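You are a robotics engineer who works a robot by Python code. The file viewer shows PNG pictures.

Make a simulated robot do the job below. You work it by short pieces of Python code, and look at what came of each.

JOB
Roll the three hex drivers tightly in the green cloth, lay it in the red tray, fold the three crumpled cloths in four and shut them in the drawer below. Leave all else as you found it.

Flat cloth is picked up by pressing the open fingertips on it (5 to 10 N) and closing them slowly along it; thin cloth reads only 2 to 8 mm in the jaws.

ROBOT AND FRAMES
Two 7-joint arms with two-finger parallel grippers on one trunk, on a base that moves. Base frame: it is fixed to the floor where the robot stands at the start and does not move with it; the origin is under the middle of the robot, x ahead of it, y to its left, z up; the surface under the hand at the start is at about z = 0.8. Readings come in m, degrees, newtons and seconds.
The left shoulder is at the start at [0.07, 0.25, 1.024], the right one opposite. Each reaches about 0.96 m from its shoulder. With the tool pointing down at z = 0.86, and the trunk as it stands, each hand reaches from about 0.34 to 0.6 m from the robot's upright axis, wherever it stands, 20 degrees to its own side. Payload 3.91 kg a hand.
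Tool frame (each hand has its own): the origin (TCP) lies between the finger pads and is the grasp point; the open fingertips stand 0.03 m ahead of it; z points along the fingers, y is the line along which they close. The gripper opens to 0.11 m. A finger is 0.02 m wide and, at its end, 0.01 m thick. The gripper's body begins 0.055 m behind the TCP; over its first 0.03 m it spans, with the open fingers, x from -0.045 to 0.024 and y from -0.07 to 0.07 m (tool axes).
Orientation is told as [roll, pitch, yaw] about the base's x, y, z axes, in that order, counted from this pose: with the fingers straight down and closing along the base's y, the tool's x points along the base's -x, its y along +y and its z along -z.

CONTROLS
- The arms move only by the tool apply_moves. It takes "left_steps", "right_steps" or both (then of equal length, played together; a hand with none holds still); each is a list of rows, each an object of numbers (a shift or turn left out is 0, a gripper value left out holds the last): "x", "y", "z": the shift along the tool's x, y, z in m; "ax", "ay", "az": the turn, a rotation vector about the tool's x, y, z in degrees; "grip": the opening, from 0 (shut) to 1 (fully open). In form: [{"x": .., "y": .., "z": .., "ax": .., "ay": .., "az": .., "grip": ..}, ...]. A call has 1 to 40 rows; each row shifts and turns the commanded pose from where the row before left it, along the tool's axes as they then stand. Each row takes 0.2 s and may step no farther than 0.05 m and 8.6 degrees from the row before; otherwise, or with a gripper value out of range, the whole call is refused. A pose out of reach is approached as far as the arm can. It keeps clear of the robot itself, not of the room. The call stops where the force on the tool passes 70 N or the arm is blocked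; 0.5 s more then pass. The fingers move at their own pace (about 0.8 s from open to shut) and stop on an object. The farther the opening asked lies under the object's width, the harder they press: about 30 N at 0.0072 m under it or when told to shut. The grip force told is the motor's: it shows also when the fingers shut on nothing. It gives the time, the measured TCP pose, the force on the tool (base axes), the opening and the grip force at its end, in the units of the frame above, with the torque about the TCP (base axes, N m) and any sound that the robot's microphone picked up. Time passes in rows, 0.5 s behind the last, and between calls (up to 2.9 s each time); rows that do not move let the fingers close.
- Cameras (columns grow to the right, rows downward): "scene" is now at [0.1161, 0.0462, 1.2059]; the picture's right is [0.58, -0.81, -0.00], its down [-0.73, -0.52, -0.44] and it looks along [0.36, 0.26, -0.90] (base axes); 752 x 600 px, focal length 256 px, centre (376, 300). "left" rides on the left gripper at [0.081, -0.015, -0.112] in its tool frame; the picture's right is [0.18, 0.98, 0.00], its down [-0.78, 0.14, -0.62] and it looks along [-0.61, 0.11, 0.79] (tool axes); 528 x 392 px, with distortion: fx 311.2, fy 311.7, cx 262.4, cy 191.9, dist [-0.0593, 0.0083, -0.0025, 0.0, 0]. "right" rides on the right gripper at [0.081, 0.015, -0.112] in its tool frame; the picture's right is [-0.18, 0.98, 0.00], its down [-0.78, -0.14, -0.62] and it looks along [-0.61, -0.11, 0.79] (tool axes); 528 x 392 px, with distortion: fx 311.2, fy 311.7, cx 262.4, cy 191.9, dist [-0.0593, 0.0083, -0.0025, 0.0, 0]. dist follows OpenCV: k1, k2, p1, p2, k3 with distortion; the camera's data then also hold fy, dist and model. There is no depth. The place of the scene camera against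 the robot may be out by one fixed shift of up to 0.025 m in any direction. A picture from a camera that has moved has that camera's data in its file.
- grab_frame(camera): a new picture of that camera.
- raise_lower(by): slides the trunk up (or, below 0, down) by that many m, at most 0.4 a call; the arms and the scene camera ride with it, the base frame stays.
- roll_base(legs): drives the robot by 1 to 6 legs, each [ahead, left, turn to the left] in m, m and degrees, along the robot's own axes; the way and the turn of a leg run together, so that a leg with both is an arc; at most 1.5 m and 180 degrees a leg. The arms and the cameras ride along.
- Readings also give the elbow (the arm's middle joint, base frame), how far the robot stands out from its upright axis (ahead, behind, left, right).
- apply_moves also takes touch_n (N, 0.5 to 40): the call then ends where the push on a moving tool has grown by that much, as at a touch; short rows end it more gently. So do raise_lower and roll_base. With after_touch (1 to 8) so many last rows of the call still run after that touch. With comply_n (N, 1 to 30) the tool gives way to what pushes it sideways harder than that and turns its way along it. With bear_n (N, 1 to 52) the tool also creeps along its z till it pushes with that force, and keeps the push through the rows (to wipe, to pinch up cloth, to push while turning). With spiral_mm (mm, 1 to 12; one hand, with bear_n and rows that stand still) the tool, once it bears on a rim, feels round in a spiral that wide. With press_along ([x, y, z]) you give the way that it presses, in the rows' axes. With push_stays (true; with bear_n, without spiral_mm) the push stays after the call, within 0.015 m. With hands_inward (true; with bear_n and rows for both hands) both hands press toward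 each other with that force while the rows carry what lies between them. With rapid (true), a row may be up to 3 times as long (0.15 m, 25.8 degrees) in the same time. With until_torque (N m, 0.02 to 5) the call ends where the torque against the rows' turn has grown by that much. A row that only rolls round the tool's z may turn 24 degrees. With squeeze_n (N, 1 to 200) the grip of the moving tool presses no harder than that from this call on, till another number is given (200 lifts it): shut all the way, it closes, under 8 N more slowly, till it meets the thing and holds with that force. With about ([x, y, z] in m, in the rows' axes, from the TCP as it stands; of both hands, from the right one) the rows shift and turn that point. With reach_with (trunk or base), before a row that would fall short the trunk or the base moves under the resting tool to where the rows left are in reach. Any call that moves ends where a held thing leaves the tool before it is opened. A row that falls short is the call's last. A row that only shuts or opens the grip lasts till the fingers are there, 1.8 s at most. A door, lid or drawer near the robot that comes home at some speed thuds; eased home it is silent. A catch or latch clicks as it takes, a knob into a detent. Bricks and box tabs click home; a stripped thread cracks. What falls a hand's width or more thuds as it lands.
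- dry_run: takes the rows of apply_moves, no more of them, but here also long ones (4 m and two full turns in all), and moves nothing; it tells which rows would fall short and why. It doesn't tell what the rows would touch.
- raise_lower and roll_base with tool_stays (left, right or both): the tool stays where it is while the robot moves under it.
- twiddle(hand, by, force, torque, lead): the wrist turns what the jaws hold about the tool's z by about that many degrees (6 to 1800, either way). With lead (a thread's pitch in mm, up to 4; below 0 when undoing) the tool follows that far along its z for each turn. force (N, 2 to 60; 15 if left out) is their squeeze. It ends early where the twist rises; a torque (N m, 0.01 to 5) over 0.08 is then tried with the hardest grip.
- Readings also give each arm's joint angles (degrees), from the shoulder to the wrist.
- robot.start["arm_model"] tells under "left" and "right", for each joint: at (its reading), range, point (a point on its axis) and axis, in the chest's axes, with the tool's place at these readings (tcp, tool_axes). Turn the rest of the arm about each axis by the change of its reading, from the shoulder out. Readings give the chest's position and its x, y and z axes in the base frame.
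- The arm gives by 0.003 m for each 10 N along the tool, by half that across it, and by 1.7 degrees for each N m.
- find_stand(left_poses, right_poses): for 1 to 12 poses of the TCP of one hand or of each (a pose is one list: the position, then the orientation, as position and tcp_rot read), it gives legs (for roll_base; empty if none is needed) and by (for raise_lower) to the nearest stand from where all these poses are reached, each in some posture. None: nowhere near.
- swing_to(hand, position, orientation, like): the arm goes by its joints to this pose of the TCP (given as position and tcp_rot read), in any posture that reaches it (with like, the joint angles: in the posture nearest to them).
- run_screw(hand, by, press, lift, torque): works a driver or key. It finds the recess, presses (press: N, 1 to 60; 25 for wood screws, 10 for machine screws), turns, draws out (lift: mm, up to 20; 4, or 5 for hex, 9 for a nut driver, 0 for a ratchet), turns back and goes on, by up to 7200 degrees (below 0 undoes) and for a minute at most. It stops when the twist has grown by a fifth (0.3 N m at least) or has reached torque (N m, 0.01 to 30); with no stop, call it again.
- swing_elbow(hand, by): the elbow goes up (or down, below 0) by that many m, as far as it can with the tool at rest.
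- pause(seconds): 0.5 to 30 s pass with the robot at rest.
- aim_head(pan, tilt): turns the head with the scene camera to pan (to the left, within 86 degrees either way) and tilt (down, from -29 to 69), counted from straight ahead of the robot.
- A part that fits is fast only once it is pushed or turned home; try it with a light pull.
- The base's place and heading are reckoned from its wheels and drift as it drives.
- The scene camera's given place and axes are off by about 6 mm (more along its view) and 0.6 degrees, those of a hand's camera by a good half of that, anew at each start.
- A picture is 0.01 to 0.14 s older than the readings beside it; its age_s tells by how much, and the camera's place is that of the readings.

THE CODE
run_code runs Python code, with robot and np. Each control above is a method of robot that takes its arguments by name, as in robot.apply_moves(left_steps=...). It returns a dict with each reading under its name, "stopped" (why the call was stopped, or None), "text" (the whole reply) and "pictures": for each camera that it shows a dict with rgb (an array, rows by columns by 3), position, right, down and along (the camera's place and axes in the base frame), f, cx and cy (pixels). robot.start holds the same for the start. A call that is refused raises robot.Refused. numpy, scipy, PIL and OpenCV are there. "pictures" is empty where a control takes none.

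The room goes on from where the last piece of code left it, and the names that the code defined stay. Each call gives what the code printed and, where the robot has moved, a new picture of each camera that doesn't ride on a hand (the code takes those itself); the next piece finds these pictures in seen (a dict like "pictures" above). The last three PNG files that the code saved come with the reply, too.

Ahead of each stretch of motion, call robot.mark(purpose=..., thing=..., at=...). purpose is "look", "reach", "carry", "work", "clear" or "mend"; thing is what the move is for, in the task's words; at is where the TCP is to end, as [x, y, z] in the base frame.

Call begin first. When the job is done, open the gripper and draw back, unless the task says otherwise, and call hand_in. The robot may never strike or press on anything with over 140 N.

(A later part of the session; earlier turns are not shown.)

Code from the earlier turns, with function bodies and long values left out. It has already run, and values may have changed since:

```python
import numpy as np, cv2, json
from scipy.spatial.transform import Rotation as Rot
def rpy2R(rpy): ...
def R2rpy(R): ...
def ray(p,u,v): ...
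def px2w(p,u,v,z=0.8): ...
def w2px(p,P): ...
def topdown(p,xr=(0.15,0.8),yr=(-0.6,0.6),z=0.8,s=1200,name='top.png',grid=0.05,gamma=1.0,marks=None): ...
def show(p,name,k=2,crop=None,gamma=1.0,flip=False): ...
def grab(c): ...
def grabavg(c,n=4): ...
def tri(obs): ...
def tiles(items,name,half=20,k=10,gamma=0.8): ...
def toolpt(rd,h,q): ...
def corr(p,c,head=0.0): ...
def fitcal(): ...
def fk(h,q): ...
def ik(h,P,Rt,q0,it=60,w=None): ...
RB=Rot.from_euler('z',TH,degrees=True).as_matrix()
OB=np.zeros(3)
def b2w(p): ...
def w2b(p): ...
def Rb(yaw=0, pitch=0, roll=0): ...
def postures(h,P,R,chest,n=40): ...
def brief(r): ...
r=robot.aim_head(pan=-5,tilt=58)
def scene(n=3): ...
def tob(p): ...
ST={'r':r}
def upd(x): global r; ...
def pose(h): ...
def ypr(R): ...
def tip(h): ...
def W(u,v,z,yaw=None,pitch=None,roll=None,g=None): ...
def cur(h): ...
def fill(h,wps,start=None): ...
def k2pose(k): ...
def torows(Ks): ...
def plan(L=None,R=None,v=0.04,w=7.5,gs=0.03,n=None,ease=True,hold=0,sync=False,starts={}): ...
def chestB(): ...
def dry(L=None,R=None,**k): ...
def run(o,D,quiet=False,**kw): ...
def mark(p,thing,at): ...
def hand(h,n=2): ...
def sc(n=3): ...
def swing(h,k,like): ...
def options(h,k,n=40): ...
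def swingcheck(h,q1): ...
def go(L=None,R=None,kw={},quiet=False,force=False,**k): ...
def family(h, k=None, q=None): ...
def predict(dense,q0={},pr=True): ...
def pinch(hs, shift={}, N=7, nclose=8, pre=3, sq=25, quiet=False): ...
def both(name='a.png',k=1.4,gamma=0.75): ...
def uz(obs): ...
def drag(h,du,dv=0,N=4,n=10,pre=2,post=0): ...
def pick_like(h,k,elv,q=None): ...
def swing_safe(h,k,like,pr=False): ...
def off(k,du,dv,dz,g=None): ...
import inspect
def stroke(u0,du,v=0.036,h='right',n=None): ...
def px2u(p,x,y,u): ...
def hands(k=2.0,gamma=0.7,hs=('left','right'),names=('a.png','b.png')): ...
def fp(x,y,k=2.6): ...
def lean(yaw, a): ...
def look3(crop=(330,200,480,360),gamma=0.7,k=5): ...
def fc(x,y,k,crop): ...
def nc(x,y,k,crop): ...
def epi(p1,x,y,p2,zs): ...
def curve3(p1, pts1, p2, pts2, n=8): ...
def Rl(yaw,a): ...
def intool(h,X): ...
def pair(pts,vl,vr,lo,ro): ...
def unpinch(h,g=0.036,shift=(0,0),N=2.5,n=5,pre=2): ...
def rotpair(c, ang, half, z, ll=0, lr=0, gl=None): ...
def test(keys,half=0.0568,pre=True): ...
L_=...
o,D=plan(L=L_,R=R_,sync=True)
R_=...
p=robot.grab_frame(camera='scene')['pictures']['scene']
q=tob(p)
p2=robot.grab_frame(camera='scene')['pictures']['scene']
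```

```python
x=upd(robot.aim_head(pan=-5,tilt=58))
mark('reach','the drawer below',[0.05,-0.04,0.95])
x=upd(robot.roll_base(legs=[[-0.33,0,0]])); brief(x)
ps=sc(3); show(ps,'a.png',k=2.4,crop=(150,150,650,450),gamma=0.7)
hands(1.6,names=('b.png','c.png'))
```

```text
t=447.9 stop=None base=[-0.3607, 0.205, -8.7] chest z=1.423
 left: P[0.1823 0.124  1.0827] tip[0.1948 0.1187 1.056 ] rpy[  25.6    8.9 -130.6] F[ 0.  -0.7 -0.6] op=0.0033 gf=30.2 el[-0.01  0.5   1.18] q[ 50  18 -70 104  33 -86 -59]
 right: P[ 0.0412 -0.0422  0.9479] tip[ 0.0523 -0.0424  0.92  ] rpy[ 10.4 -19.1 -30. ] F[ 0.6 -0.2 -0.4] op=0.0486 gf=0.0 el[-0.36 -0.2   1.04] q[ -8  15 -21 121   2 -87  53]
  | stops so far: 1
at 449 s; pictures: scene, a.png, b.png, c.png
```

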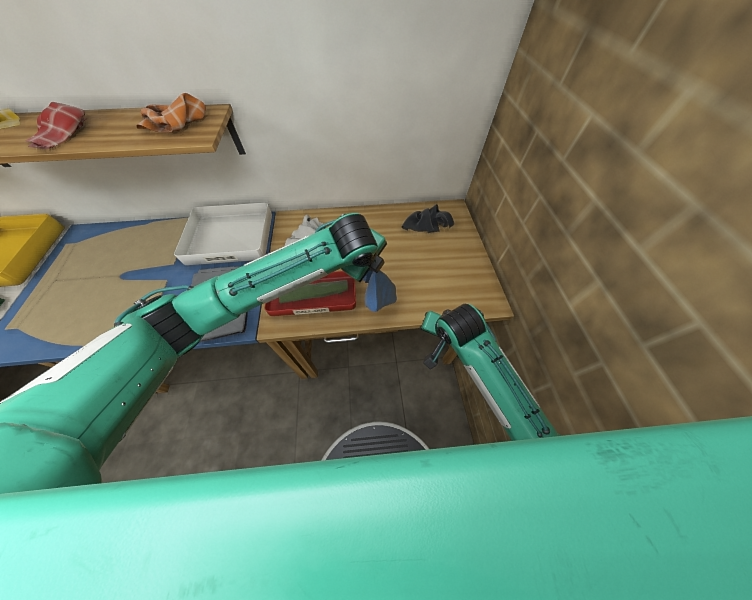

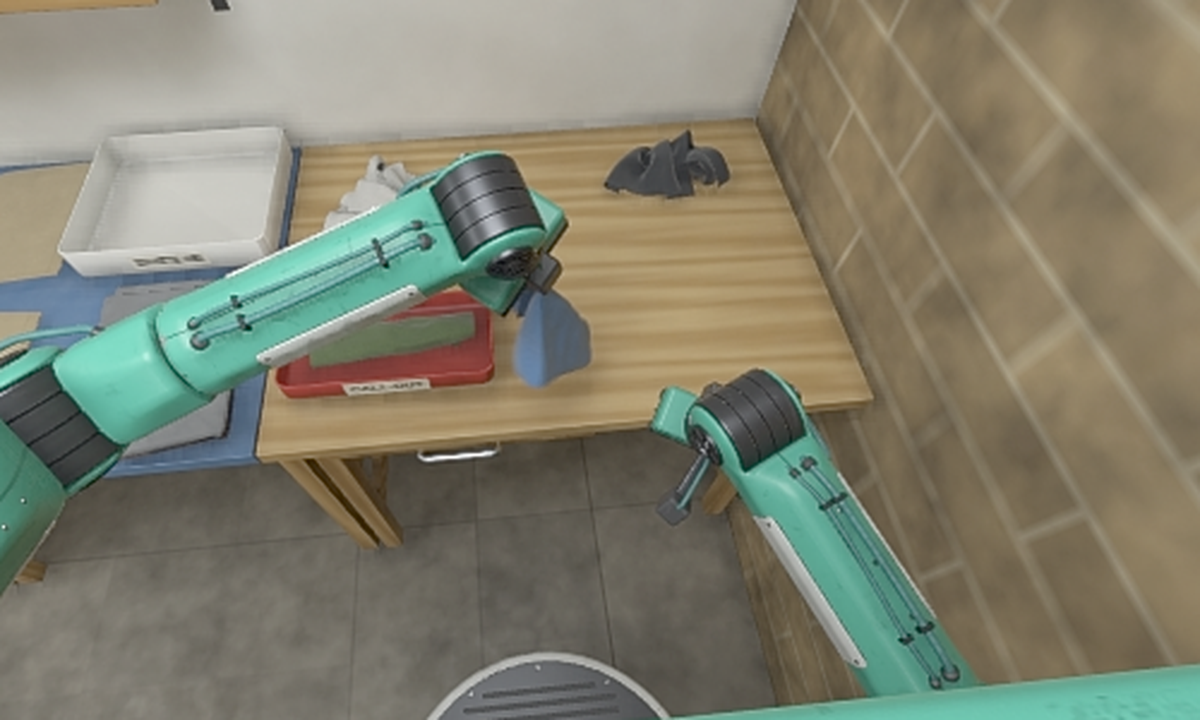

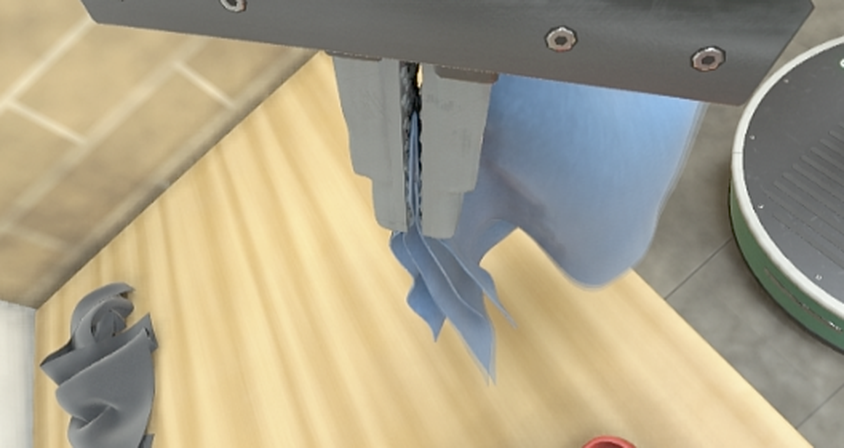

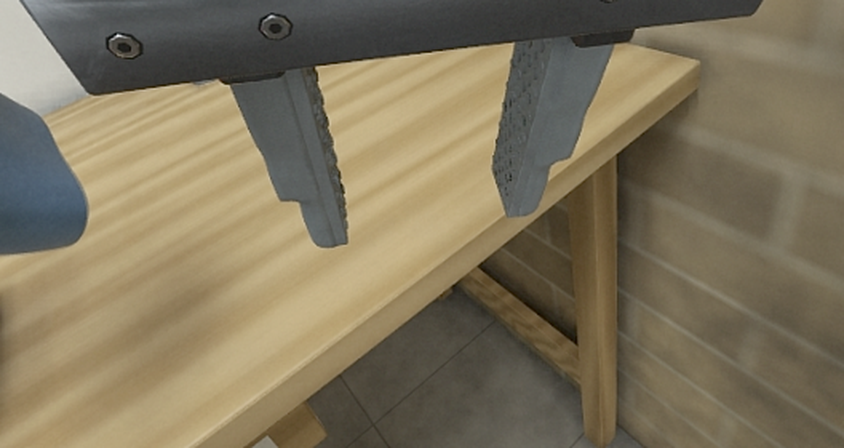

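```python
ps=sc(6); ST['sd']=ps
show(ps,'a.png',k=8,crop=(245,290,425,385),gamma=0.6)
topdown(ps,(0.05,0.80),(-0.42,0.60),0.801,s=1200,name='b.png',gamma=0.7,grid=0.05)
pr=hand('right',3); show(pr,'c.png',k=4,crop=(250,0,450,100),gamma=0.6,flip=True)
print(ps['position'])
for z in (0.68,0.70,0.72,0.74): print(z,px2w(ps,324,340.5,z).round(3),px2w(ps,357.5,338.5,z).round(3))
```

```text
[-0.23970749  0.15452918  1.58700404]
0.68 [0.158 0.309 0.68 ] [0.153 0.182 0.68 ]
0.7 [0.149 0.305 0.7  ] [0.144 0.181 0.7  ]
0.72 [0.14  0.302 0.72 ] [0.135 0.18  0.72 ]
0.74 [0.131 0.298 0.74 ] [0.127 0.18  0.74 ]
at 449 s; pictures: a.png, b.png, c.png
```

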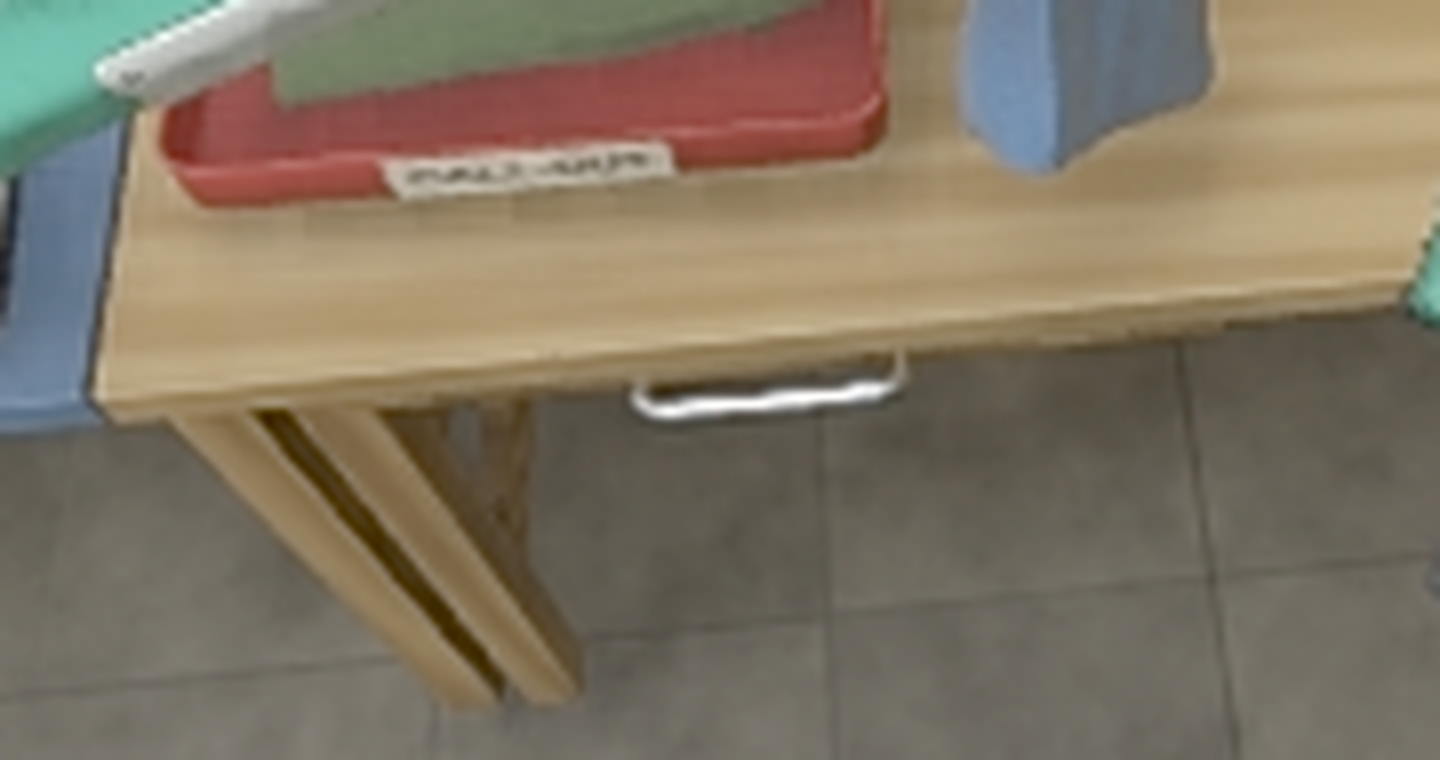

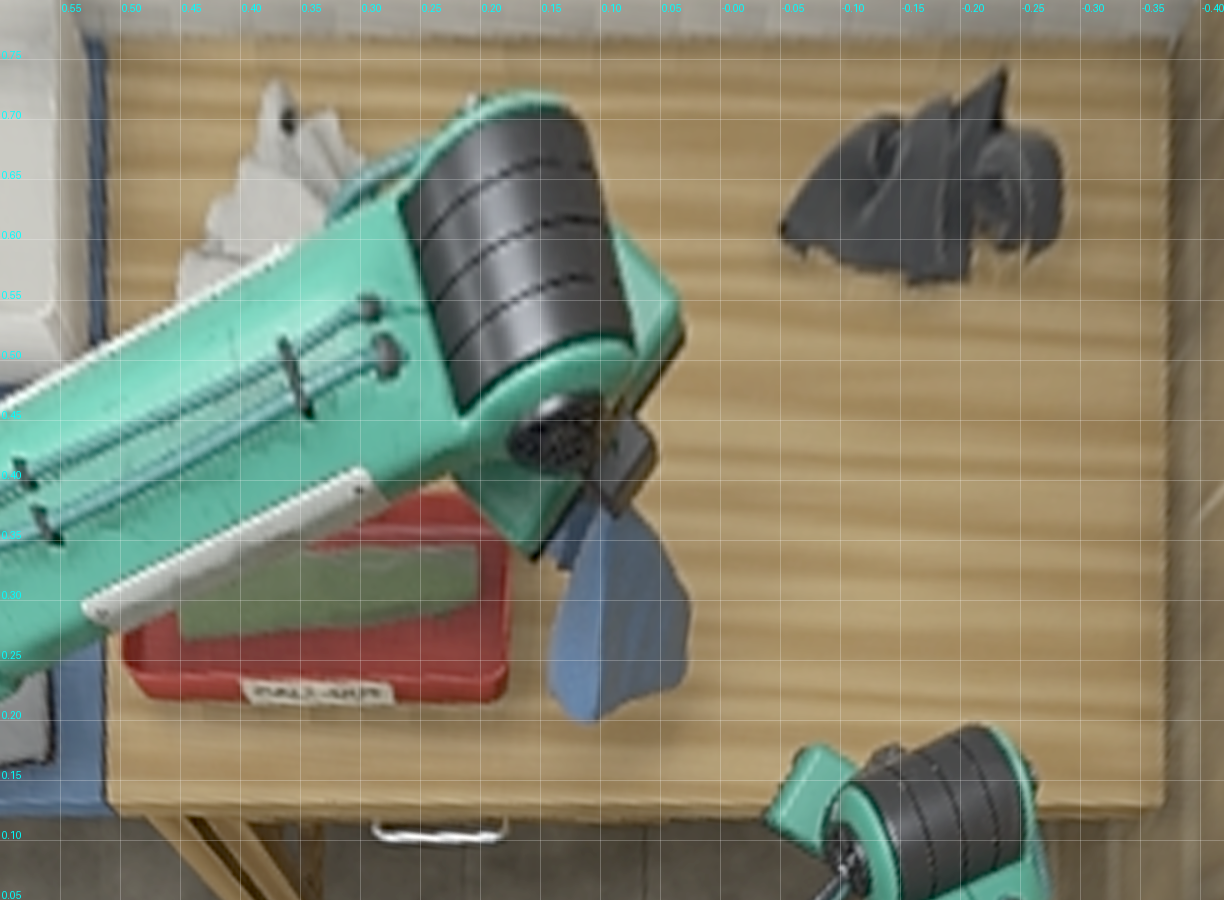

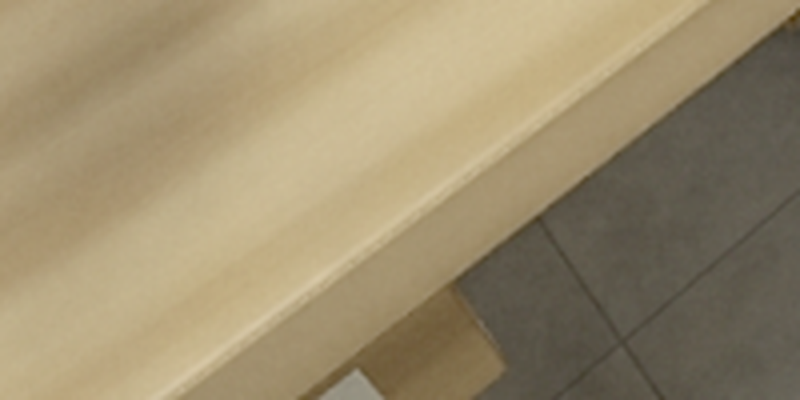

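```python
R_=[W(0.04,0.06,0.87,-55,-35,0,0.045),W(0.045,0.19,0.785,-85,-55,0,0.04),W(0.075,0.235,0.745,-90,-62,0,0.04)]
o,D=plan(R=R_); print(len(D['right']),robot.dry_run(**o)['text']); res=predict(D);
for end in [(-0.12,-25),(-0.16,-20),(-0.16,-5)]:
    R2=R_+[W(0.152,0.235,0.705,-90,-62,0,0.04),W(0.05,0.235,0.705,-90,-55,0),W(end[0],0.235,0.70,-90,end[1],0)]
    o,D=plan(R=R2,v=0.045,w=8); print(end,len(D['right']),robot.dry_run(**o)['text']); res=predict(D);
```

```text
14 right hand would fall short: row 12, 13 (row 12: joint 7 at its end (1 is at the shoulder); short by 0.025 m and 3.0 degrees; the last pose is in reach with the trunk moved by -0.05 m; with reach_with the robot looks for a place from which the rows are in reach)
 model right err 0.0931 elbow v -0.2 0.05 zmin 1.03 j6 87 end [-0.39 -0.    1.04] [-13. -13. -34.  64. -83. -35. 171.]
(-0.12, -25) 23 right hand would fall short: row 12, 13, 14 (row 12: joint 7 at its end (1 is at the shoulder); short by 0.04 m and 4.0 degrees; another posture of the arm reaches the last pose; with reach_with the robot looks for a place from which the rows are in reach)
 model right err 0.1143 elbow v -0.2 0.06 zmin 1.03 j6 87 end [-0.48  0.06  1.09] [-29. -22. -25.  76. -55. -41. 135.]
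(-0.16, -20) 24 right hand would fall short: row 12, 13, 14 (row 12: the arm can't take that pose from this posture; short by 0.042 m and 5.0 degrees; another posture of the arm reaches the last pose; with reach_with the robot looks for a place from which the rows are in reach)
 model right err 0.1171 elbow v -0.2 0.06 zmin 1.03 j6 87 end [-0.5   0.06  1.1 ] [-32. -22. -26.  78. -52. -44. 131.]
(-0.16, -5) 27 right hand would fall short: row 12, 13, 14, 15 (row 12: joint 7 at its end (1 is at the shoulder); short by 0.021 m and 3.0 degrees; another posture of the arm reaches the last pose; with reach_with the robot looks for a place from which the rows are in reach)
 model right err 0.1195 elbow v -0.2 0.06 zmin 1.03 j6 87 end [-0.46  0.06  1.08] [-26. -22. -26.  79. -36. -62. 122.]
at 449 s; pictures: scene
```

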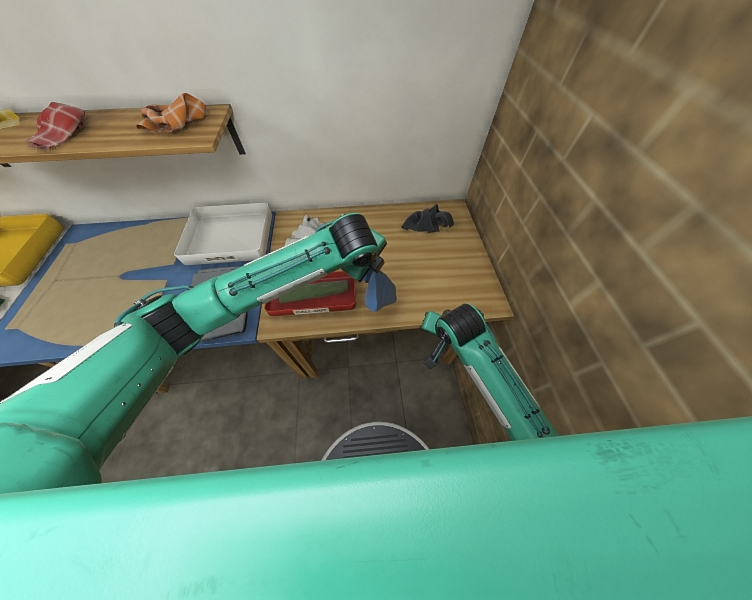

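```python
L_=[W(0.21,0.125,1.055,-70,-15,-8),W(0.225,0.125,1.05,-10,-5,-5),W(0.23,0.125,1.05,40,0,-4)]
R_=[W(0.055,-0.035,0.935,5,-35,10,0.045),W(0.08,-0.01,0.95,*lean(35,-55),0.045)]
o,D=plan(L=L_,R=R_); print(len(D['right']),robot.dry_run(**o)['text']); res=predict(D);
```

```text
26 every row is in reach
 model left err 0.0001 elbow v 0.32 0.5 zmin 1.12 j6 114 end [-0.06  0.32  1.12] [  38.  -10.  -27.   79.   14. -114.   74.]
 model right err 0.0002 elbow v -0.36 -0.2 zmin 1.04 j6 87 end [-0.34 -0.36  1.12] [ -7.  42. -35. 119.  14. -32.  17.]
 GUARD ['right elbow at wall']
  shelf distance 0.466
at 449 s; pictures: scene
```

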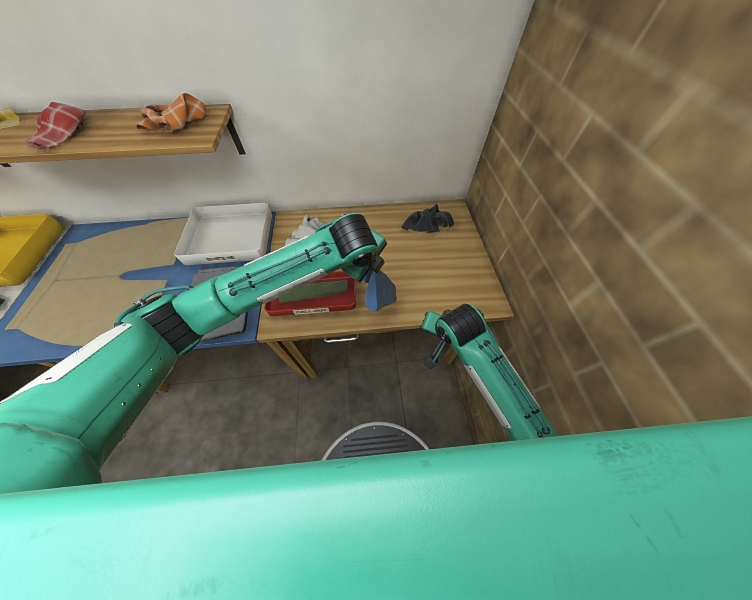

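```python
import inspect
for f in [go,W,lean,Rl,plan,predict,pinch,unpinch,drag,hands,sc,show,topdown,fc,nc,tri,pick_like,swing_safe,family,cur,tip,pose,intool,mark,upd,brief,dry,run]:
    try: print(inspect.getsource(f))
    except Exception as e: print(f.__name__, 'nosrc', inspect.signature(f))
p=sc('a.png') if True else None
```

```text
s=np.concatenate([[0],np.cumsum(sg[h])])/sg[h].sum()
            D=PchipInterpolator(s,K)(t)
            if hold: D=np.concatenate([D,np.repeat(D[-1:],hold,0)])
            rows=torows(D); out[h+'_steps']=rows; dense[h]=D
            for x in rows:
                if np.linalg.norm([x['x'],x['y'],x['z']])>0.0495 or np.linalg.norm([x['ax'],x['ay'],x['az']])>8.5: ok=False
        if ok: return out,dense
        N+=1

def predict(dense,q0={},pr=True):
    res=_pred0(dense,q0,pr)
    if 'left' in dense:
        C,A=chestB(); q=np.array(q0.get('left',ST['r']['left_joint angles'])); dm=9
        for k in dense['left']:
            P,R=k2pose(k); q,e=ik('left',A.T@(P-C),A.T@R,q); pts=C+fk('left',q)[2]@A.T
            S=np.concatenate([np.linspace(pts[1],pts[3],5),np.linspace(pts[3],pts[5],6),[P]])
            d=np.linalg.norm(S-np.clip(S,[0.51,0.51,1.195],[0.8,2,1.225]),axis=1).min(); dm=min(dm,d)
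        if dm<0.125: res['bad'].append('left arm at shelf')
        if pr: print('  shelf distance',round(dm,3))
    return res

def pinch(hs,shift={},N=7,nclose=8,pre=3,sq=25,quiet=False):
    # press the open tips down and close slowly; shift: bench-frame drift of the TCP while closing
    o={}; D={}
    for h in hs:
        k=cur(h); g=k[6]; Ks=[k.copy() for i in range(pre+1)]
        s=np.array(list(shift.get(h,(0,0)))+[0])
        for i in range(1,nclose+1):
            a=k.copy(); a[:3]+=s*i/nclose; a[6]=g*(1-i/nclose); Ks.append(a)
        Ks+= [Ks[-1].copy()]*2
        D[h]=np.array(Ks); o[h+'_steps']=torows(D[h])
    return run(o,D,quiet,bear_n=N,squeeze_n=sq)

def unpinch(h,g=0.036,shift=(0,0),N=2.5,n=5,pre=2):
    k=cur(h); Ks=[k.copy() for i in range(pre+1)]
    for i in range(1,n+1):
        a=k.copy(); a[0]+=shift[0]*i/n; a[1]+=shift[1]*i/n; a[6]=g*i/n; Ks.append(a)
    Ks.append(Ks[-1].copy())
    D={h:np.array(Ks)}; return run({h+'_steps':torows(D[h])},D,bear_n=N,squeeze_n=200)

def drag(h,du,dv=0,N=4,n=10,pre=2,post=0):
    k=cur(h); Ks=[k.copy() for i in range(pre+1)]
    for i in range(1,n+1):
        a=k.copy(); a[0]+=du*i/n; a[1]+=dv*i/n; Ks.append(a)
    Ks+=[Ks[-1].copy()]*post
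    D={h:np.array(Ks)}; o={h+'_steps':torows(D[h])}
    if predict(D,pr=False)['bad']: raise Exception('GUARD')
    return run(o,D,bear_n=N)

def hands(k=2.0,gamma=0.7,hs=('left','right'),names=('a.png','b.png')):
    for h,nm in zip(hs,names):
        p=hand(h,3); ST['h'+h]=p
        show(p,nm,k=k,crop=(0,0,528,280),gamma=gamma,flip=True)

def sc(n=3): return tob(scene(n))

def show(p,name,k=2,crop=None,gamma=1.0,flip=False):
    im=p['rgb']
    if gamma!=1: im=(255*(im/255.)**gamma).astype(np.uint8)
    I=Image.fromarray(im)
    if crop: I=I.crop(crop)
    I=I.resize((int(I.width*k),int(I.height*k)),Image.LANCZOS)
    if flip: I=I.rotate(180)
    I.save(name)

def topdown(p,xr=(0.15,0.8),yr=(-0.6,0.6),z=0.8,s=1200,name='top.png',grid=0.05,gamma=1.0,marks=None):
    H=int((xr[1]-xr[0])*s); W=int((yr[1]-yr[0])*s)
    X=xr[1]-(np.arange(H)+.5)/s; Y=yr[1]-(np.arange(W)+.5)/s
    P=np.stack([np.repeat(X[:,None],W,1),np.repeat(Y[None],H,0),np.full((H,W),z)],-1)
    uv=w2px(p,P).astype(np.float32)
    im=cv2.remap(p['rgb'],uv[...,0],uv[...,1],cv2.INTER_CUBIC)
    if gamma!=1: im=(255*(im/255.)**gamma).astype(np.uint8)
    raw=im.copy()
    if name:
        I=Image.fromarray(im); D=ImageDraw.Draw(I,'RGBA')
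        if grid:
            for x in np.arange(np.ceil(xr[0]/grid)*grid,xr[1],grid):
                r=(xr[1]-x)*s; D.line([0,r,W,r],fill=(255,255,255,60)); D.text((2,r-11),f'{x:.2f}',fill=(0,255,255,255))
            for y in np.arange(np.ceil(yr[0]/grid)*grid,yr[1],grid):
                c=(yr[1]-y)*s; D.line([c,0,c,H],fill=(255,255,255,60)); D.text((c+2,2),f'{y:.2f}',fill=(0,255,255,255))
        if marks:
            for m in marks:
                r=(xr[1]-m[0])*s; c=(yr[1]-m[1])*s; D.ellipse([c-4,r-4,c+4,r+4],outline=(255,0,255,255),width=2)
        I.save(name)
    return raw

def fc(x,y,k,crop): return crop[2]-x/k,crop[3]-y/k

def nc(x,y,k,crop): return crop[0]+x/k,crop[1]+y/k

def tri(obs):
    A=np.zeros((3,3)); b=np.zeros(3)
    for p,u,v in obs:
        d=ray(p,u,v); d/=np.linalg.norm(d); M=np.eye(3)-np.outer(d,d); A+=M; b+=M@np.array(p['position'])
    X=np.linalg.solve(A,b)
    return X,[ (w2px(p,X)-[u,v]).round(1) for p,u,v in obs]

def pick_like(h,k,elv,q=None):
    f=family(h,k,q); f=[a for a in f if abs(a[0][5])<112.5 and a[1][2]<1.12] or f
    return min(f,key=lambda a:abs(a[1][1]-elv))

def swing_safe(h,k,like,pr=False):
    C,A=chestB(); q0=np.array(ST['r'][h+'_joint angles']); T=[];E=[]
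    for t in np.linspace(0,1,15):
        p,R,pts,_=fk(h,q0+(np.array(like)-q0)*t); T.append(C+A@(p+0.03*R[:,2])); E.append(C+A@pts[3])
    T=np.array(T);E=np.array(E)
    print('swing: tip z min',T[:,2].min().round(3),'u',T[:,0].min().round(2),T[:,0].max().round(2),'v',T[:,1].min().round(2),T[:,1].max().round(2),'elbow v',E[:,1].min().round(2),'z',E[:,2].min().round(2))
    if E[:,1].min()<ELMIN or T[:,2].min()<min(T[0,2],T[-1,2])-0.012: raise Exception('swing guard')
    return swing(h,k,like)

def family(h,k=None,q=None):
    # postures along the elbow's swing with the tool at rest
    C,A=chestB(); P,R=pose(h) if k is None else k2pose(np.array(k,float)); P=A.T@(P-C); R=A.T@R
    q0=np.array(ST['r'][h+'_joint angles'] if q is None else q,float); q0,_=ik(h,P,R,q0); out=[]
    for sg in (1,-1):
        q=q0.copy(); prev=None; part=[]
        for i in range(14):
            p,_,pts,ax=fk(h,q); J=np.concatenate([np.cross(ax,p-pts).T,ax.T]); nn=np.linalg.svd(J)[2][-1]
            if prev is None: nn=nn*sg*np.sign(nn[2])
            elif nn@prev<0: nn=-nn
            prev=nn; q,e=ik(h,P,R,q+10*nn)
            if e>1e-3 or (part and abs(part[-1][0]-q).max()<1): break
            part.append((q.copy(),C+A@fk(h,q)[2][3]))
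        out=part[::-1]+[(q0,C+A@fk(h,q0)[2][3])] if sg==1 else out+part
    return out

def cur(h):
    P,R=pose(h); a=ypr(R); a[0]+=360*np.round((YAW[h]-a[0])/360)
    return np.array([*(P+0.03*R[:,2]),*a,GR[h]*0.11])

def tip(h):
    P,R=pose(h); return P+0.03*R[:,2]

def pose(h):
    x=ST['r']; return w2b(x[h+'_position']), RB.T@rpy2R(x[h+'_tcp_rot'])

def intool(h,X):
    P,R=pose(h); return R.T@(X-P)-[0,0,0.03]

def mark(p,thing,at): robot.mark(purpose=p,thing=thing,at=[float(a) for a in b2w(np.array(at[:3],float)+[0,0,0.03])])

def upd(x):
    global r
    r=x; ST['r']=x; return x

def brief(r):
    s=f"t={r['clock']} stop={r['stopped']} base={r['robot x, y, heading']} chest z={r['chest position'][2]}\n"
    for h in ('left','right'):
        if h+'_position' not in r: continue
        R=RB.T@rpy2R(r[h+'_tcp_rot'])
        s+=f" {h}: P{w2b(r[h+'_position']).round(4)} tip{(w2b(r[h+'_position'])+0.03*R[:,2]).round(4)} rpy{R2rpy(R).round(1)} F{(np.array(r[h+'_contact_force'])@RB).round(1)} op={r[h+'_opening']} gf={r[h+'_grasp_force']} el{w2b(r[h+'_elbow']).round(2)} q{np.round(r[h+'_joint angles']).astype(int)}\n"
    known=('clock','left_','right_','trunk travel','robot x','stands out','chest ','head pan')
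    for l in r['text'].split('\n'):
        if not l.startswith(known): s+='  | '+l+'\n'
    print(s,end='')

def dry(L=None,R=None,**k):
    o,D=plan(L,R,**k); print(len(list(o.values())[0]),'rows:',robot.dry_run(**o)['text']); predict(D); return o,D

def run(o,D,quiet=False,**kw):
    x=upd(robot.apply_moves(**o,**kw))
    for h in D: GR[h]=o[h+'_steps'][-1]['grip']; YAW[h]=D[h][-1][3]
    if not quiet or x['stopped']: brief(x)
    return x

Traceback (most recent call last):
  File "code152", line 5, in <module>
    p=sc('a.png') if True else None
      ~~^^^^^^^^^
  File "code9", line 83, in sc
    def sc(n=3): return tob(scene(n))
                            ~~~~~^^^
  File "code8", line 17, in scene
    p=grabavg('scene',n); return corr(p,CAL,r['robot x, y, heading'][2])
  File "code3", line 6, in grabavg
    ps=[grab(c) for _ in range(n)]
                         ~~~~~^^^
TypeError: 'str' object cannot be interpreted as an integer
at 449 s; pictures: none, as the robot has not moved
```

```python
brief(r)
p=sc(3); show(p,'c.png',k=1.7,gamma=0.8)
hands(2.0,0.7)
```

```text
t=447.9 stop=None base=[-0.3607, 0.205, -8.7] chest z=1.423
 left: P[0.1823 0.124  1.0827] tip[0.1948 0.1187 1.056 ] rpy[  25.6    8.9 -130.6] F[ 0.  -0.7 -0.6] op=0.0033 gf=30.2 el[-0.01  0.5   1.18] q[ 50  18 -70 104  33 -86 -59]
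 right: P[ 0.0412 -0.0422  0.9479] tip[ 0.0523 -0.0424  0.92  ] rpy[ 10.4 -19.1 -30. ] F[ 0.6 -0.2 -0.4] op=0.0486 gf=0.0 el[-0.36 -0.2   1.04] q[ -8  15 -21 121   2 -87  53]
  | stops so far: 1
at 449 s; pictures: c.png, a.png, b.png
```

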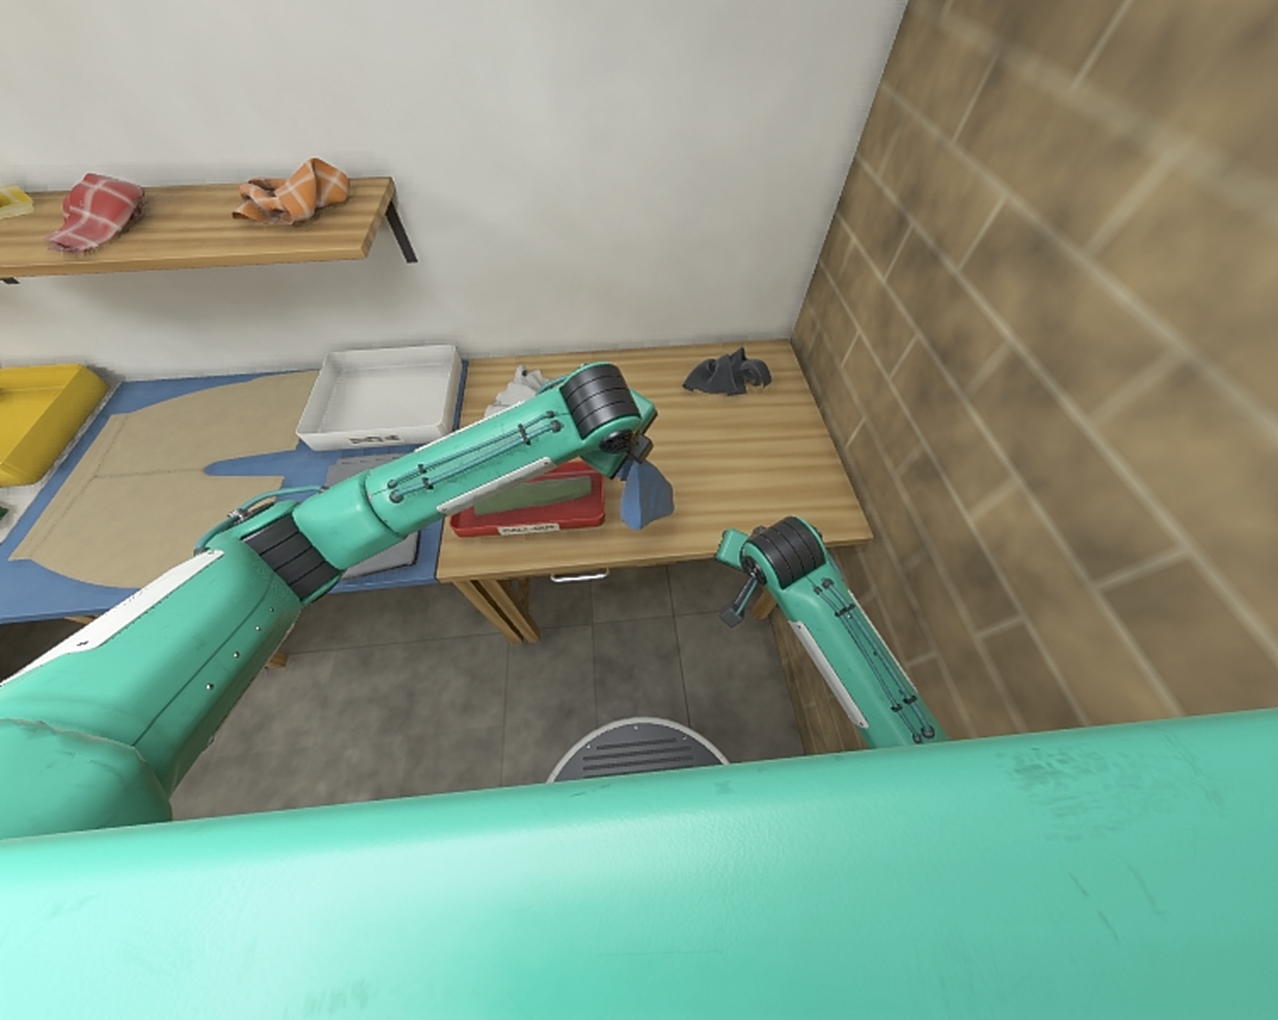

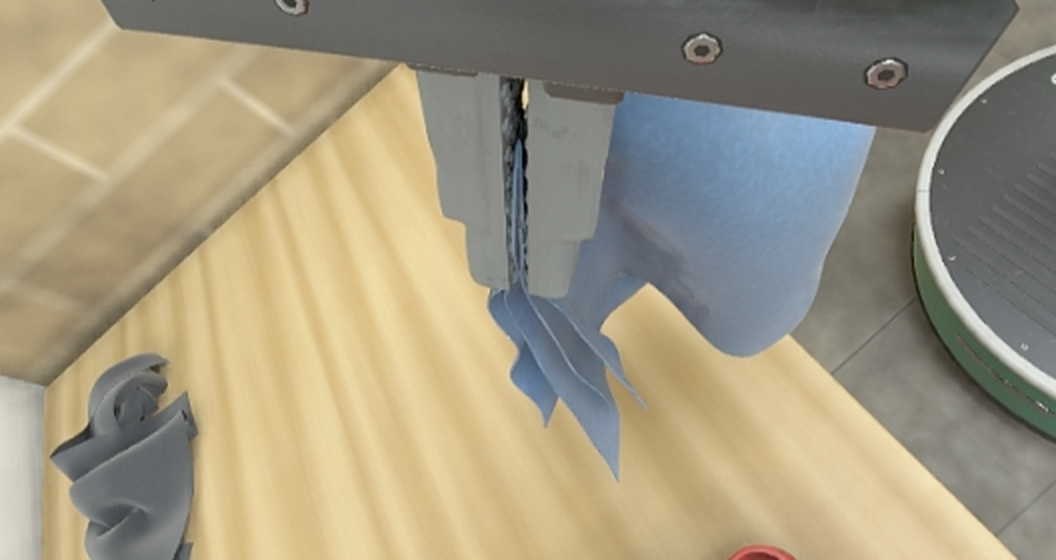

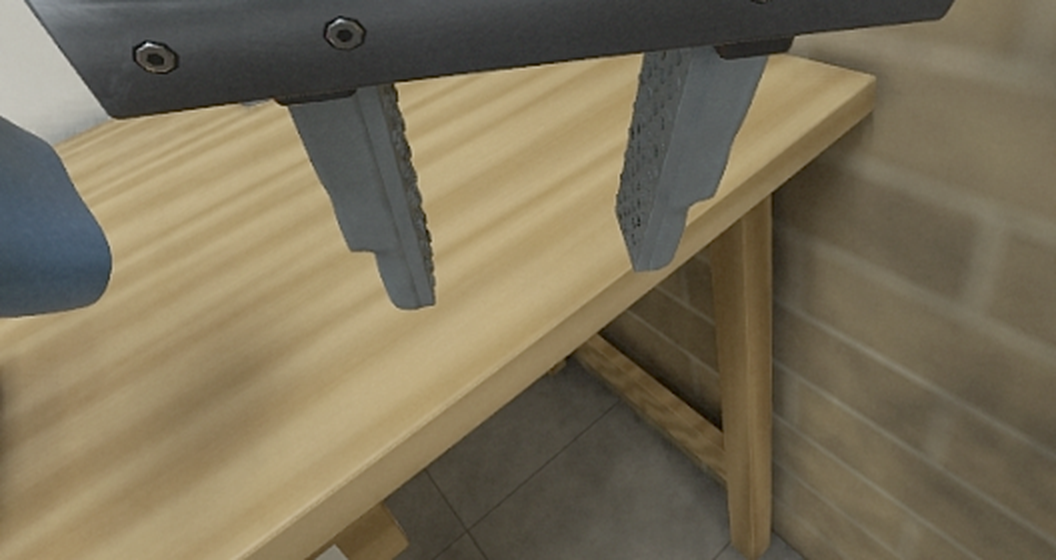

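```python
C,A=chestB(); print(C,A)
for h in ('left','right'):
    p_,R_,pts,ax=fk(h,np.array(r[h+'_joint angles'])); print(h,(C+pts@A.T).round(3),(C+A@p_).round(3))
print(r['text'])
print([ (j['range']) for j in robot.start['arm_model']['left']['joints']] if 'joints' in robot.start['arm_model']['left'] else robot.start['arm_model']['left'])
```

```text
[-0.38084679  0.14971084  1.423     ] [[ 1.00000036e+00  7.54818550e-03  2.77223608e-03]
 [-7.54818550e-03  1.00000036e+00 -3.07745241e-04]
 [-2.80000000e-03  3.00000000e-04  1.00000000e+00]]
left [[-0.313  0.322  1.424]
 [-0.312  0.398  1.424]
 [-0.224  0.434  1.351]
 [-0.01   0.502  1.182]
 [ 0.036  0.393  1.198]
 [ 0.1    0.156  1.254]
 [ 0.123  0.146  1.205]] [0.18  0.123 1.085]
right [[-0.316 -0.027  1.423]
 [-0.316 -0.102  1.423]
 [-0.333 -0.133  1.308]
 [-0.355 -0.199  1.036]
 [-0.247 -0.149  1.052]
 [-0.031 -0.042  1.126]
 [-0.011 -0.042  1.075]] [ 0.04  -0.043  0.95 ]
clock: 447.9
left_position: [0.1981, 0.0967, 1.0827]
left_tcp_rot: [25.6, 8.9, -138.8]
left_contact_force: [-0.1, -0.7, -0.6]
left_moment: [0.08, -0.01, 0.02]
left_opening: 0.0033
left_grasp_force: 30.2
left_joint angles: [50.2, 18.1, -69.5, 103.8, 32.9, -85.9, -59.4]
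left_elbow: [0.061, 0.5009, 1.182]
right_position: [0.0348, -0.0477, 0.9479]
right_tcp_rot: [10.4, -19.1, -38.2]
right_contact_force: [0.6, -0.3, -0.4]
right_moment: [0.03, 0.04, 0.0]
right_opening: 0.0486
right_grasp_force: 0.0
right_joint angles: [-8.4, 15.1, -21.1, 120.8, 1.6, -87.4, 53.4]
right_elbow: [-0.38, -0.1449, 1.0369]
trunk travel left (down, up): [-0.858, 0.082]
robot x, y, heading: [-0.3607, 0.205, -8.7]
stands out: [0.6, 0.29, 0.43, 0.42]
chest position: [-0.3556, 0.2025, 1.423]
chest axes: [[0.9887, -0.1501, -0.0028], [0.1501, 0.9887, 0.0003], [0.0027, -0.0007, 1.0]]
head pan, tilt: [-4.9, 58.1]
stops so far: 1
{'at': [18.57, 72.41, -6.64, 141.31, 89.2, -110.79, 54.7], 'range': [[-66.0, 170.0], [-23.0, 147.0], [-147.0, 147.0], [2.0, 144.0], [-164.0, 164.0], [-115.0, 115.0], [-172.0, 172.0]], 'point': [[0.0666, 0.1729, 0.0008], [0.0666, 0.2485, 0.0009], [0.0783, 0.3629, -0.0332], [0.125, 0.6292, -0.1087], [0.2047, 0.5498, -0.0667], [0.3392, 0.357, 0.0231], [0.3394, 0.357, -0.0319]], 'axis': [[0.0, -1.0, -0.0015], [0.9469, -0.0005, 0.3216], [-0.0972, -0.9536, 0.2848], [0.1949, -0.2988, -0.9342], [-0.5343, 0.7664, -0.3567], [-0.8197, -0.5728, -0.0028], [-0.0033, -0.0001, 1.0]], 'slides': [False, False, False, False, False, False, False], 'tcp': [0.3398, 0.357, -0.1669], 'tool_axes': [[-1.0, 0.0062, -0.0033], [0.0062, 1.0, 0.0001], [0.0033, 0.0001, -1.0]]}
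at 449 s; pictures: none, as the robot has not moved
```

```python
def stance(du=0,dv=0,dz=0,turn=0):
    C,A=chestB(); Rz=Rot.from_euler('z',turn,degrees=True).as_matrix()
    return C+np.array([du,dv,dz]),Rz@A
def fam2(h,k,CA,q=None):
    C,A=CA; P,R=k2pose(np.array(k,float)); P=A.T@(P-C); R=A.T@R
    q0=np.array(ST['r'][h+'_joint angles'] if q is None else q,float)
    # seed J7 from the yaw
    best=None
    for d7 in (0,-100,100,-190,190):
        s=q0.copy(); s[6]=np.clip(s[6]+d7,-165,165); a,e=ik(h,P,R,s)
        if best is None or e<best[1]-1e-4: best=(a,e)
        if e<1e-3: break
    q0,e=best
    if e>2e-3: return [],e
    out=[(q0,C+A@fk(h,q0)[2][3])]
    for sg in (1,-1):
        q=q0.copy(); prev=None
        for i in range(14):
            p,_,pts,ax=fk(h,q); J=np.concatenate([np.cross(ax,p-pts).T,ax.T]); nn=np.linalg.svd(J)[2][-1]
            nn=nn*sg*np.sign(nn[2]) if prev is None else (nn if nn@prev>0 else -nn)
            prev=nn; qn,e=ik(h,P,R,q+12*nn)
            if e>1e-3 or abs(qn-q).max()<1: break
            q=qn; out.append((q.copy(),C+A@fk(h,q)[2][3]))
    return out,0
def feas(h,k,CA):
    f,e=fam2(h,k,CA)
    if not f: return f'NO({e:.3f})'
    g=[a for a in f if abs(a[0][5])<111 and a[1][1]>-0.25 and abs(a[0][6])<168]
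    if not g: return 'wall/j6'
    return f'ok J4={g[0][0][3]:.0f} ev[{min(a[1][1] for a in g):.2f},{max(a[1][1] for a in g):.2f}]'
def K(u,v,z,*o): return [u,v,z,*o,0]
tests=[('left','far hi',K(0.371,0.13,1.07,-180,-30,0)),('left','far fold',K(0.371,-0.05,0.925,-180,-30,0)),('left','far end',K(0.371,0.076,0.805,-180,-28,22)),
('right','near hi',K(0.115,0.13,1.07,0,-15,0)),('right','near fold',K(0.115,-0.05,0.925,0,-10,0)),('right','near end',K(0.115,0.076,0.805,0,-10,22)),
('right','hang',K(0.22,0.0,1.2,70,-45,0)),('left','air',K(0.22,0.05,0.92,*lean(-70,-68))),
('right','edge',K(0.127,-0.04,0.80,90,-62,0)),('left','edge',K(0.127,0.08,0.80,-90,-62,0)),
('right','dr hi',K(0.0,0.08,0.96,90,-20,0)),('left','dr hi',K(0.0,0.2,0.96,-90,-20,0)),
('right','dr lo',K(-0.04,0.08,0.68,90,10,0)),('left','dr lo',K(-0.04,0.2,0.68,-90,10,0)),
('right','dr lo2',K(-0.04,0.28,0.68,90,10,0)),('left','dr lo2',K(-0.04,0.40,0.68,-90,10,0)),
('left','handle',K(0.15,0.24,0.71,-90,-60,0)),('left','handle out',K(-0.13,0.24,0.71,-90,-30,0)),
('left','white',K(0.55,0.42,0.80,*lean(0,-40))),('right','black',K(0.57,-0.18,0.80,*lean(0,-40)))]
print(Rb(0,0,22)[:,2],Rb(0,-30,0)[:,2])
sts={'now':stance(),'dz-.1':stance(dz=-0.1),'turn-15':stance(turn=-15),'turn-15,-.08':stance(turn=-15,dz=-0.08)}
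print(list(sts))
for h,nm,k in tests: print(h[0],nm.ljust(10),' | '.join(feas(h,k,s).ljust(26) for s in sts.values()))
```

```text
[ 0.          0.37460659 -0.92718385] [ 0.5        0.        -0.8660254]
['now', 'dz-.1', 'turn-15', 'turn-15,-.08']
l far hi     ok J4=70 ev[0.24,0.44]     | ok J4=75 ev[0.24,0.45]     | ok J4=86 ev[0.23,0.47]     | ok J4=90 ev[0.22,0.48]    
l far fold   NO(0.029)                  | ok J4=29 ev[0.23,0.23]     | ok J4=43 ev[0.16,0.25]     | ok J4=55 ev[0.16,0.28]    
l far end    NO(0.060)                  | NO(0.019)                  | NO(0.011)                  | ok J4=38 ev[0.16,0.27]    
r near hi    ok J4=112 ev[-0.24,-0.08]  | ok J4=116 ev[-0.24,-0.04]  | ok J4=101 ev[-0.23,-0.16]  | ok J4=104 ev[-0.23,-0.03] 
r near fold  ok J4=108 ev[-0.23,0.04]   | wall/j6                    | ok J4=97 ev[-0.23,0.02]    | ok J4=104 ev[-0.23,0.01]  
r near end   ok J4=88 ev[-0.25,0.04]    | ok J4=102 ev[-0.25,0.05]   | ok J4=76 ev[-0.24,0.02]    | ok J4=88 ev[-0.24,0.02]   
r hang       ok J4=124 ev[-0.23,0.05]   | ok J4=124 ev[-0.25,-0.25]  | ok J4=112 ev[-0.24,-0.00]  | ok J4=113 ev[-0.23,-0.02] 
l air        ok J4=72 ev[0.25,0.52]     | ok J4=87 ev[0.25,0.56]     | ok J4=85 ev[0.22,0.54]     | ok J4=97 ev[0.21,0.57]    
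r edge       ok J4=89 ev[-0.24,-0.04]   | ok J4=107 ev[-0.24,0.01]   | ok J4=81 ev[-0.24,-0.02]   | ok J4=96 ev[-0.22,0.03]   
l edge       ok J4=69 ev[0.24,0.41]     | ok J4=88 ev[0.24,0.44]     | ok J4=78 ev[0.25,0.42]     | ok J4=93 ev[0.25,0.44]    
r dr hi      ok J4=124 ev[-0.25,0.06]   | ok J4=134 ev[-0.25,-0.06]  | ok J4=116 ev[-0.25,0.07]   | ok J4=123 ev[-0.24,0.06]  
l dr hi      ok J4=123 ev[0.24,0.57]    | ok J4=133 ev[0.32,0.56]    | ok J4=131 ev[0.26,0.57]    | ok J4=140 ev[0.35,0.55]   
r dr lo      ok J4=74 ev[-0.21,0.05]    | ok J4=93 ev[-0.25,0.05]    | ok J4=63 ev[-0.19,0.04]    | ok J4=80 ev[-0.23,0.05]   
l dr lo      ok J4=73 ev[0.25,0.50]     | ok J4=92 ev[0.25,0.54]     | ok J4=82 ev[0.24,0.51]     | ok J4=97 ev[0.25,0.54]    
r dr lo2     ok J4=47 ev[-0.02,0.06]    | ok J4=70 ev[-0.07,0.06]    | NO(0.017)                  | ok J4=54 ev[-0.04,0.03]   
l dr lo2     ok J4=81 ev[0.26,0.63]     | ok J4=100 ev[0.26,0.68]    | ok J4=88 ev[0.28,0.64]     | ok J4=103 ev[0.29,0.67]   
l handle     ok J4=62 ev[0.27,0.49]     | ok J4=85 ev[0.25,0.55]     | ok J4=70 ev[0.27,0.50]     | ok J4=89 ev[0.26,0.55]    
l handle out ok J4=95 ev[0.25,0.57]     | ok J4=113 ev[0.25,0.60]    | ok J4=97 ev[0.29,0.57]     | ok J4=112 ev[0.30,0.59]   
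l white      NO(0.081)                  | NO(0.032)                  | NO(0.032)                  | ok J4=25 ev[0.33,0.46]    
r black      NO(0.112)                  | NO(0.061)                  | NO(0.166)                  | NO(0.129)
at 449 s; pictures: none, as the robot has not moved
```

```python
sts={'+.06,-10,0':stance(du=0.06,turn=-10),'+.06,-10,-.05':stance(du=0.06,turn=-10,dz=-0.05),'+.08,-8,-.02,v+.03':stance(du=0.08,dv=0.03,turn=-8,dz=-0.02),'+.06,-10,-.25':stance(du=0.06,turn=-10,dz=-0.25)}
print(list(sts))
for h,nm,k in tests: print(h[0],nm.ljust(10),' | '.join(feas(h,k,s).ljust(26) for s in sts.values()))
p=sc(3); show(p,'c.png',k=3,crop=(250,300,530,480),gamma=0.8)
for z in (0.2,0.3,0.4): print(z,px2w(p,640/1.7,717/1.7,z).round(3),px2w(p,549/1.7,783/1.7,z).round(3),px2w(p,728/1.7,765/1.7,z).round(3))
print(p['position'])
```

```text
['+.06,-10,0', '+.06,-10,-.05', '+.08,-8,-.02,v+.03', '+.06,-10,-.25']
l far hi     ok J4=93 ev[0.23,0.48]     | ok J4=96 ev[0.23,0.49]     | ok J4=93 ev[0.24,0.49]     | ok J4=97 ev[0.38,0.49]    
l far fold   ok J4=52 ev[0.19,0.28]     | ok J4=59 ev[0.19,0.29]     | ok J4=50 ev[0.20,0.28]     | ok J4=73 ev[0.18,0.31]    
l far end    ok J4=24 ev[0.19,0.23]     | ok J4=42 ev[0.19,0.28]     | ok J4=25 ev[0.22,0.25]     | ok J4=71 ev[0.19,0.34]    
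r near hi    ok J4=114 ev[-0.24,-0.02]  | ok J4=116 ev[-0.24,-0.00]  | ok J4=122 ev[-0.24,0.00]   | ok J4=116 ev[-0.24,-0.04] 
r near fold  ok J4=110 ev[-0.22,0.04]   | ok J4=115 ev[-0.22,0.04]   | ok J4=117 ev[-0.22,0.07]   | wall/j6                   
r near end   ok J4=90 ev[-0.24,0.04]    | ok J4=97 ev[-0.24,0.04]    | ok J4=98 ev[-0.24,0.07]    | ok J4=119 ev[-0.22,-0.15] 
r hang       ok J4=126 ev[-0.24,0.03]   | ok J4=127 ev[-0.24,0.02]   | ok J4=132 ev[-0.23,0.06]   | ok J4=120 ev[-0.24,-0.15] 
l air        ok J4=90 ev[0.24,0.56]     | ok J4=98 ev[0.24,0.57]     | ok J4=93 ev[0.27,0.57]     | ok J4=120 ev[0.22,0.61]   
r edge       ok J4=90 ev[-0.24,-0.04]   | ok J4=99 ev[-0.24,-0.01]   | ok J4=97 ev[-0.25,-0.03]   | ok J4=130 ev[-0.25,0.07]  
l edge       ok J4=79 ev[0.25,0.42]     | ok J4=89 ev[0.25,0.44]     | ok J4=80 ev[0.27,0.43]     | ok J4=118 ev[0.25,0.44]   
r dr hi      ok J4=125 ev[-0.25,0.08]   | ok J4=131 ev[-0.25,0.08]   | ok J4=133 ev[-0.25,0.11]   | ok J4=141 ev[-0.25,0.03]  
l dr hi      ok J4=133 ev[0.27,0.56]    | ok J4=139 ev[0.26,0.55]    | ok J4=133 ev[0.28,0.55]    | NO(0.048)                 
r dr lo      ok J4=75 ev[-0.22,0.05]    | ok J4=85 ev[-0.24,0.06]    | ok J4=85 ev[-0.23,0.08]    | ok J4=115 ev[-0.24,-0.11] 
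l dr lo      ok J4=85 ev[0.25,0.52]     | ok J4=95 ev[0.26,0.54]     | ok J4=87 ev[0.28,0.53]     | ok J4=125 ev[0.38,0.57]   
r dr lo2     ok J4=48 ev[-0.02,0.05]    | ok J4=61 ev[-0.05,0.05]    | ok J4=63 ev[-0.05,0.09]    | ok J4=92 ev[-0.09,-0.01]  
l dr lo2     ok J4=91 ev[0.27,0.65]     | ok J4=101 ev[0.27,0.68]    | ok J4=96 ev[0.29,0.68]     | ok J4=133 ev[0.58,0.74]   
l handle     ok J4=73 ev[0.28,0.51]     | ok J4=85 ev[0.26,0.54]     | ok J4=76 ev[0.29,0.54]     | ok J4=121 ev[0.27,0.61]   
l handle out ok J4=96 ev[0.28,0.57]     | ok J4=106 ev[0.29,0.59]    | ok J4=98 ev[0.31,0.58]     | ok J4=139 ev[0.39,0.61]   
l white      ok J4=14 ev[0.38,0.43]     | ok J4=38 ev[0.30,0.51]     | ok J4=35 ev[0.32,0.51]     | ok J4=70 ev[0.20,0.61]    
r black      NO(0.094)                  | NO(0.070)                  | NO(0.068)                  | ok J4=25 ev[-0.21,-0.08]  
0.2 [-0.09   0.133  0.2  ] [-0.225  0.394  0.2  ] [-0.234 -0.096  0.2  ]
0.3 [-0.101  0.134  0.3  ] [-0.226  0.377  0.3  ] [-0.235 -0.078  0.3  ]
0.4 [-0.111  0.136  0.4  ] [-0.227  0.36   0.4  ] [-0.235 -0.06   0.4  ]
[-0.23970749  0.15452918  1.58700404]
at 449 s; pictures: c.png
```

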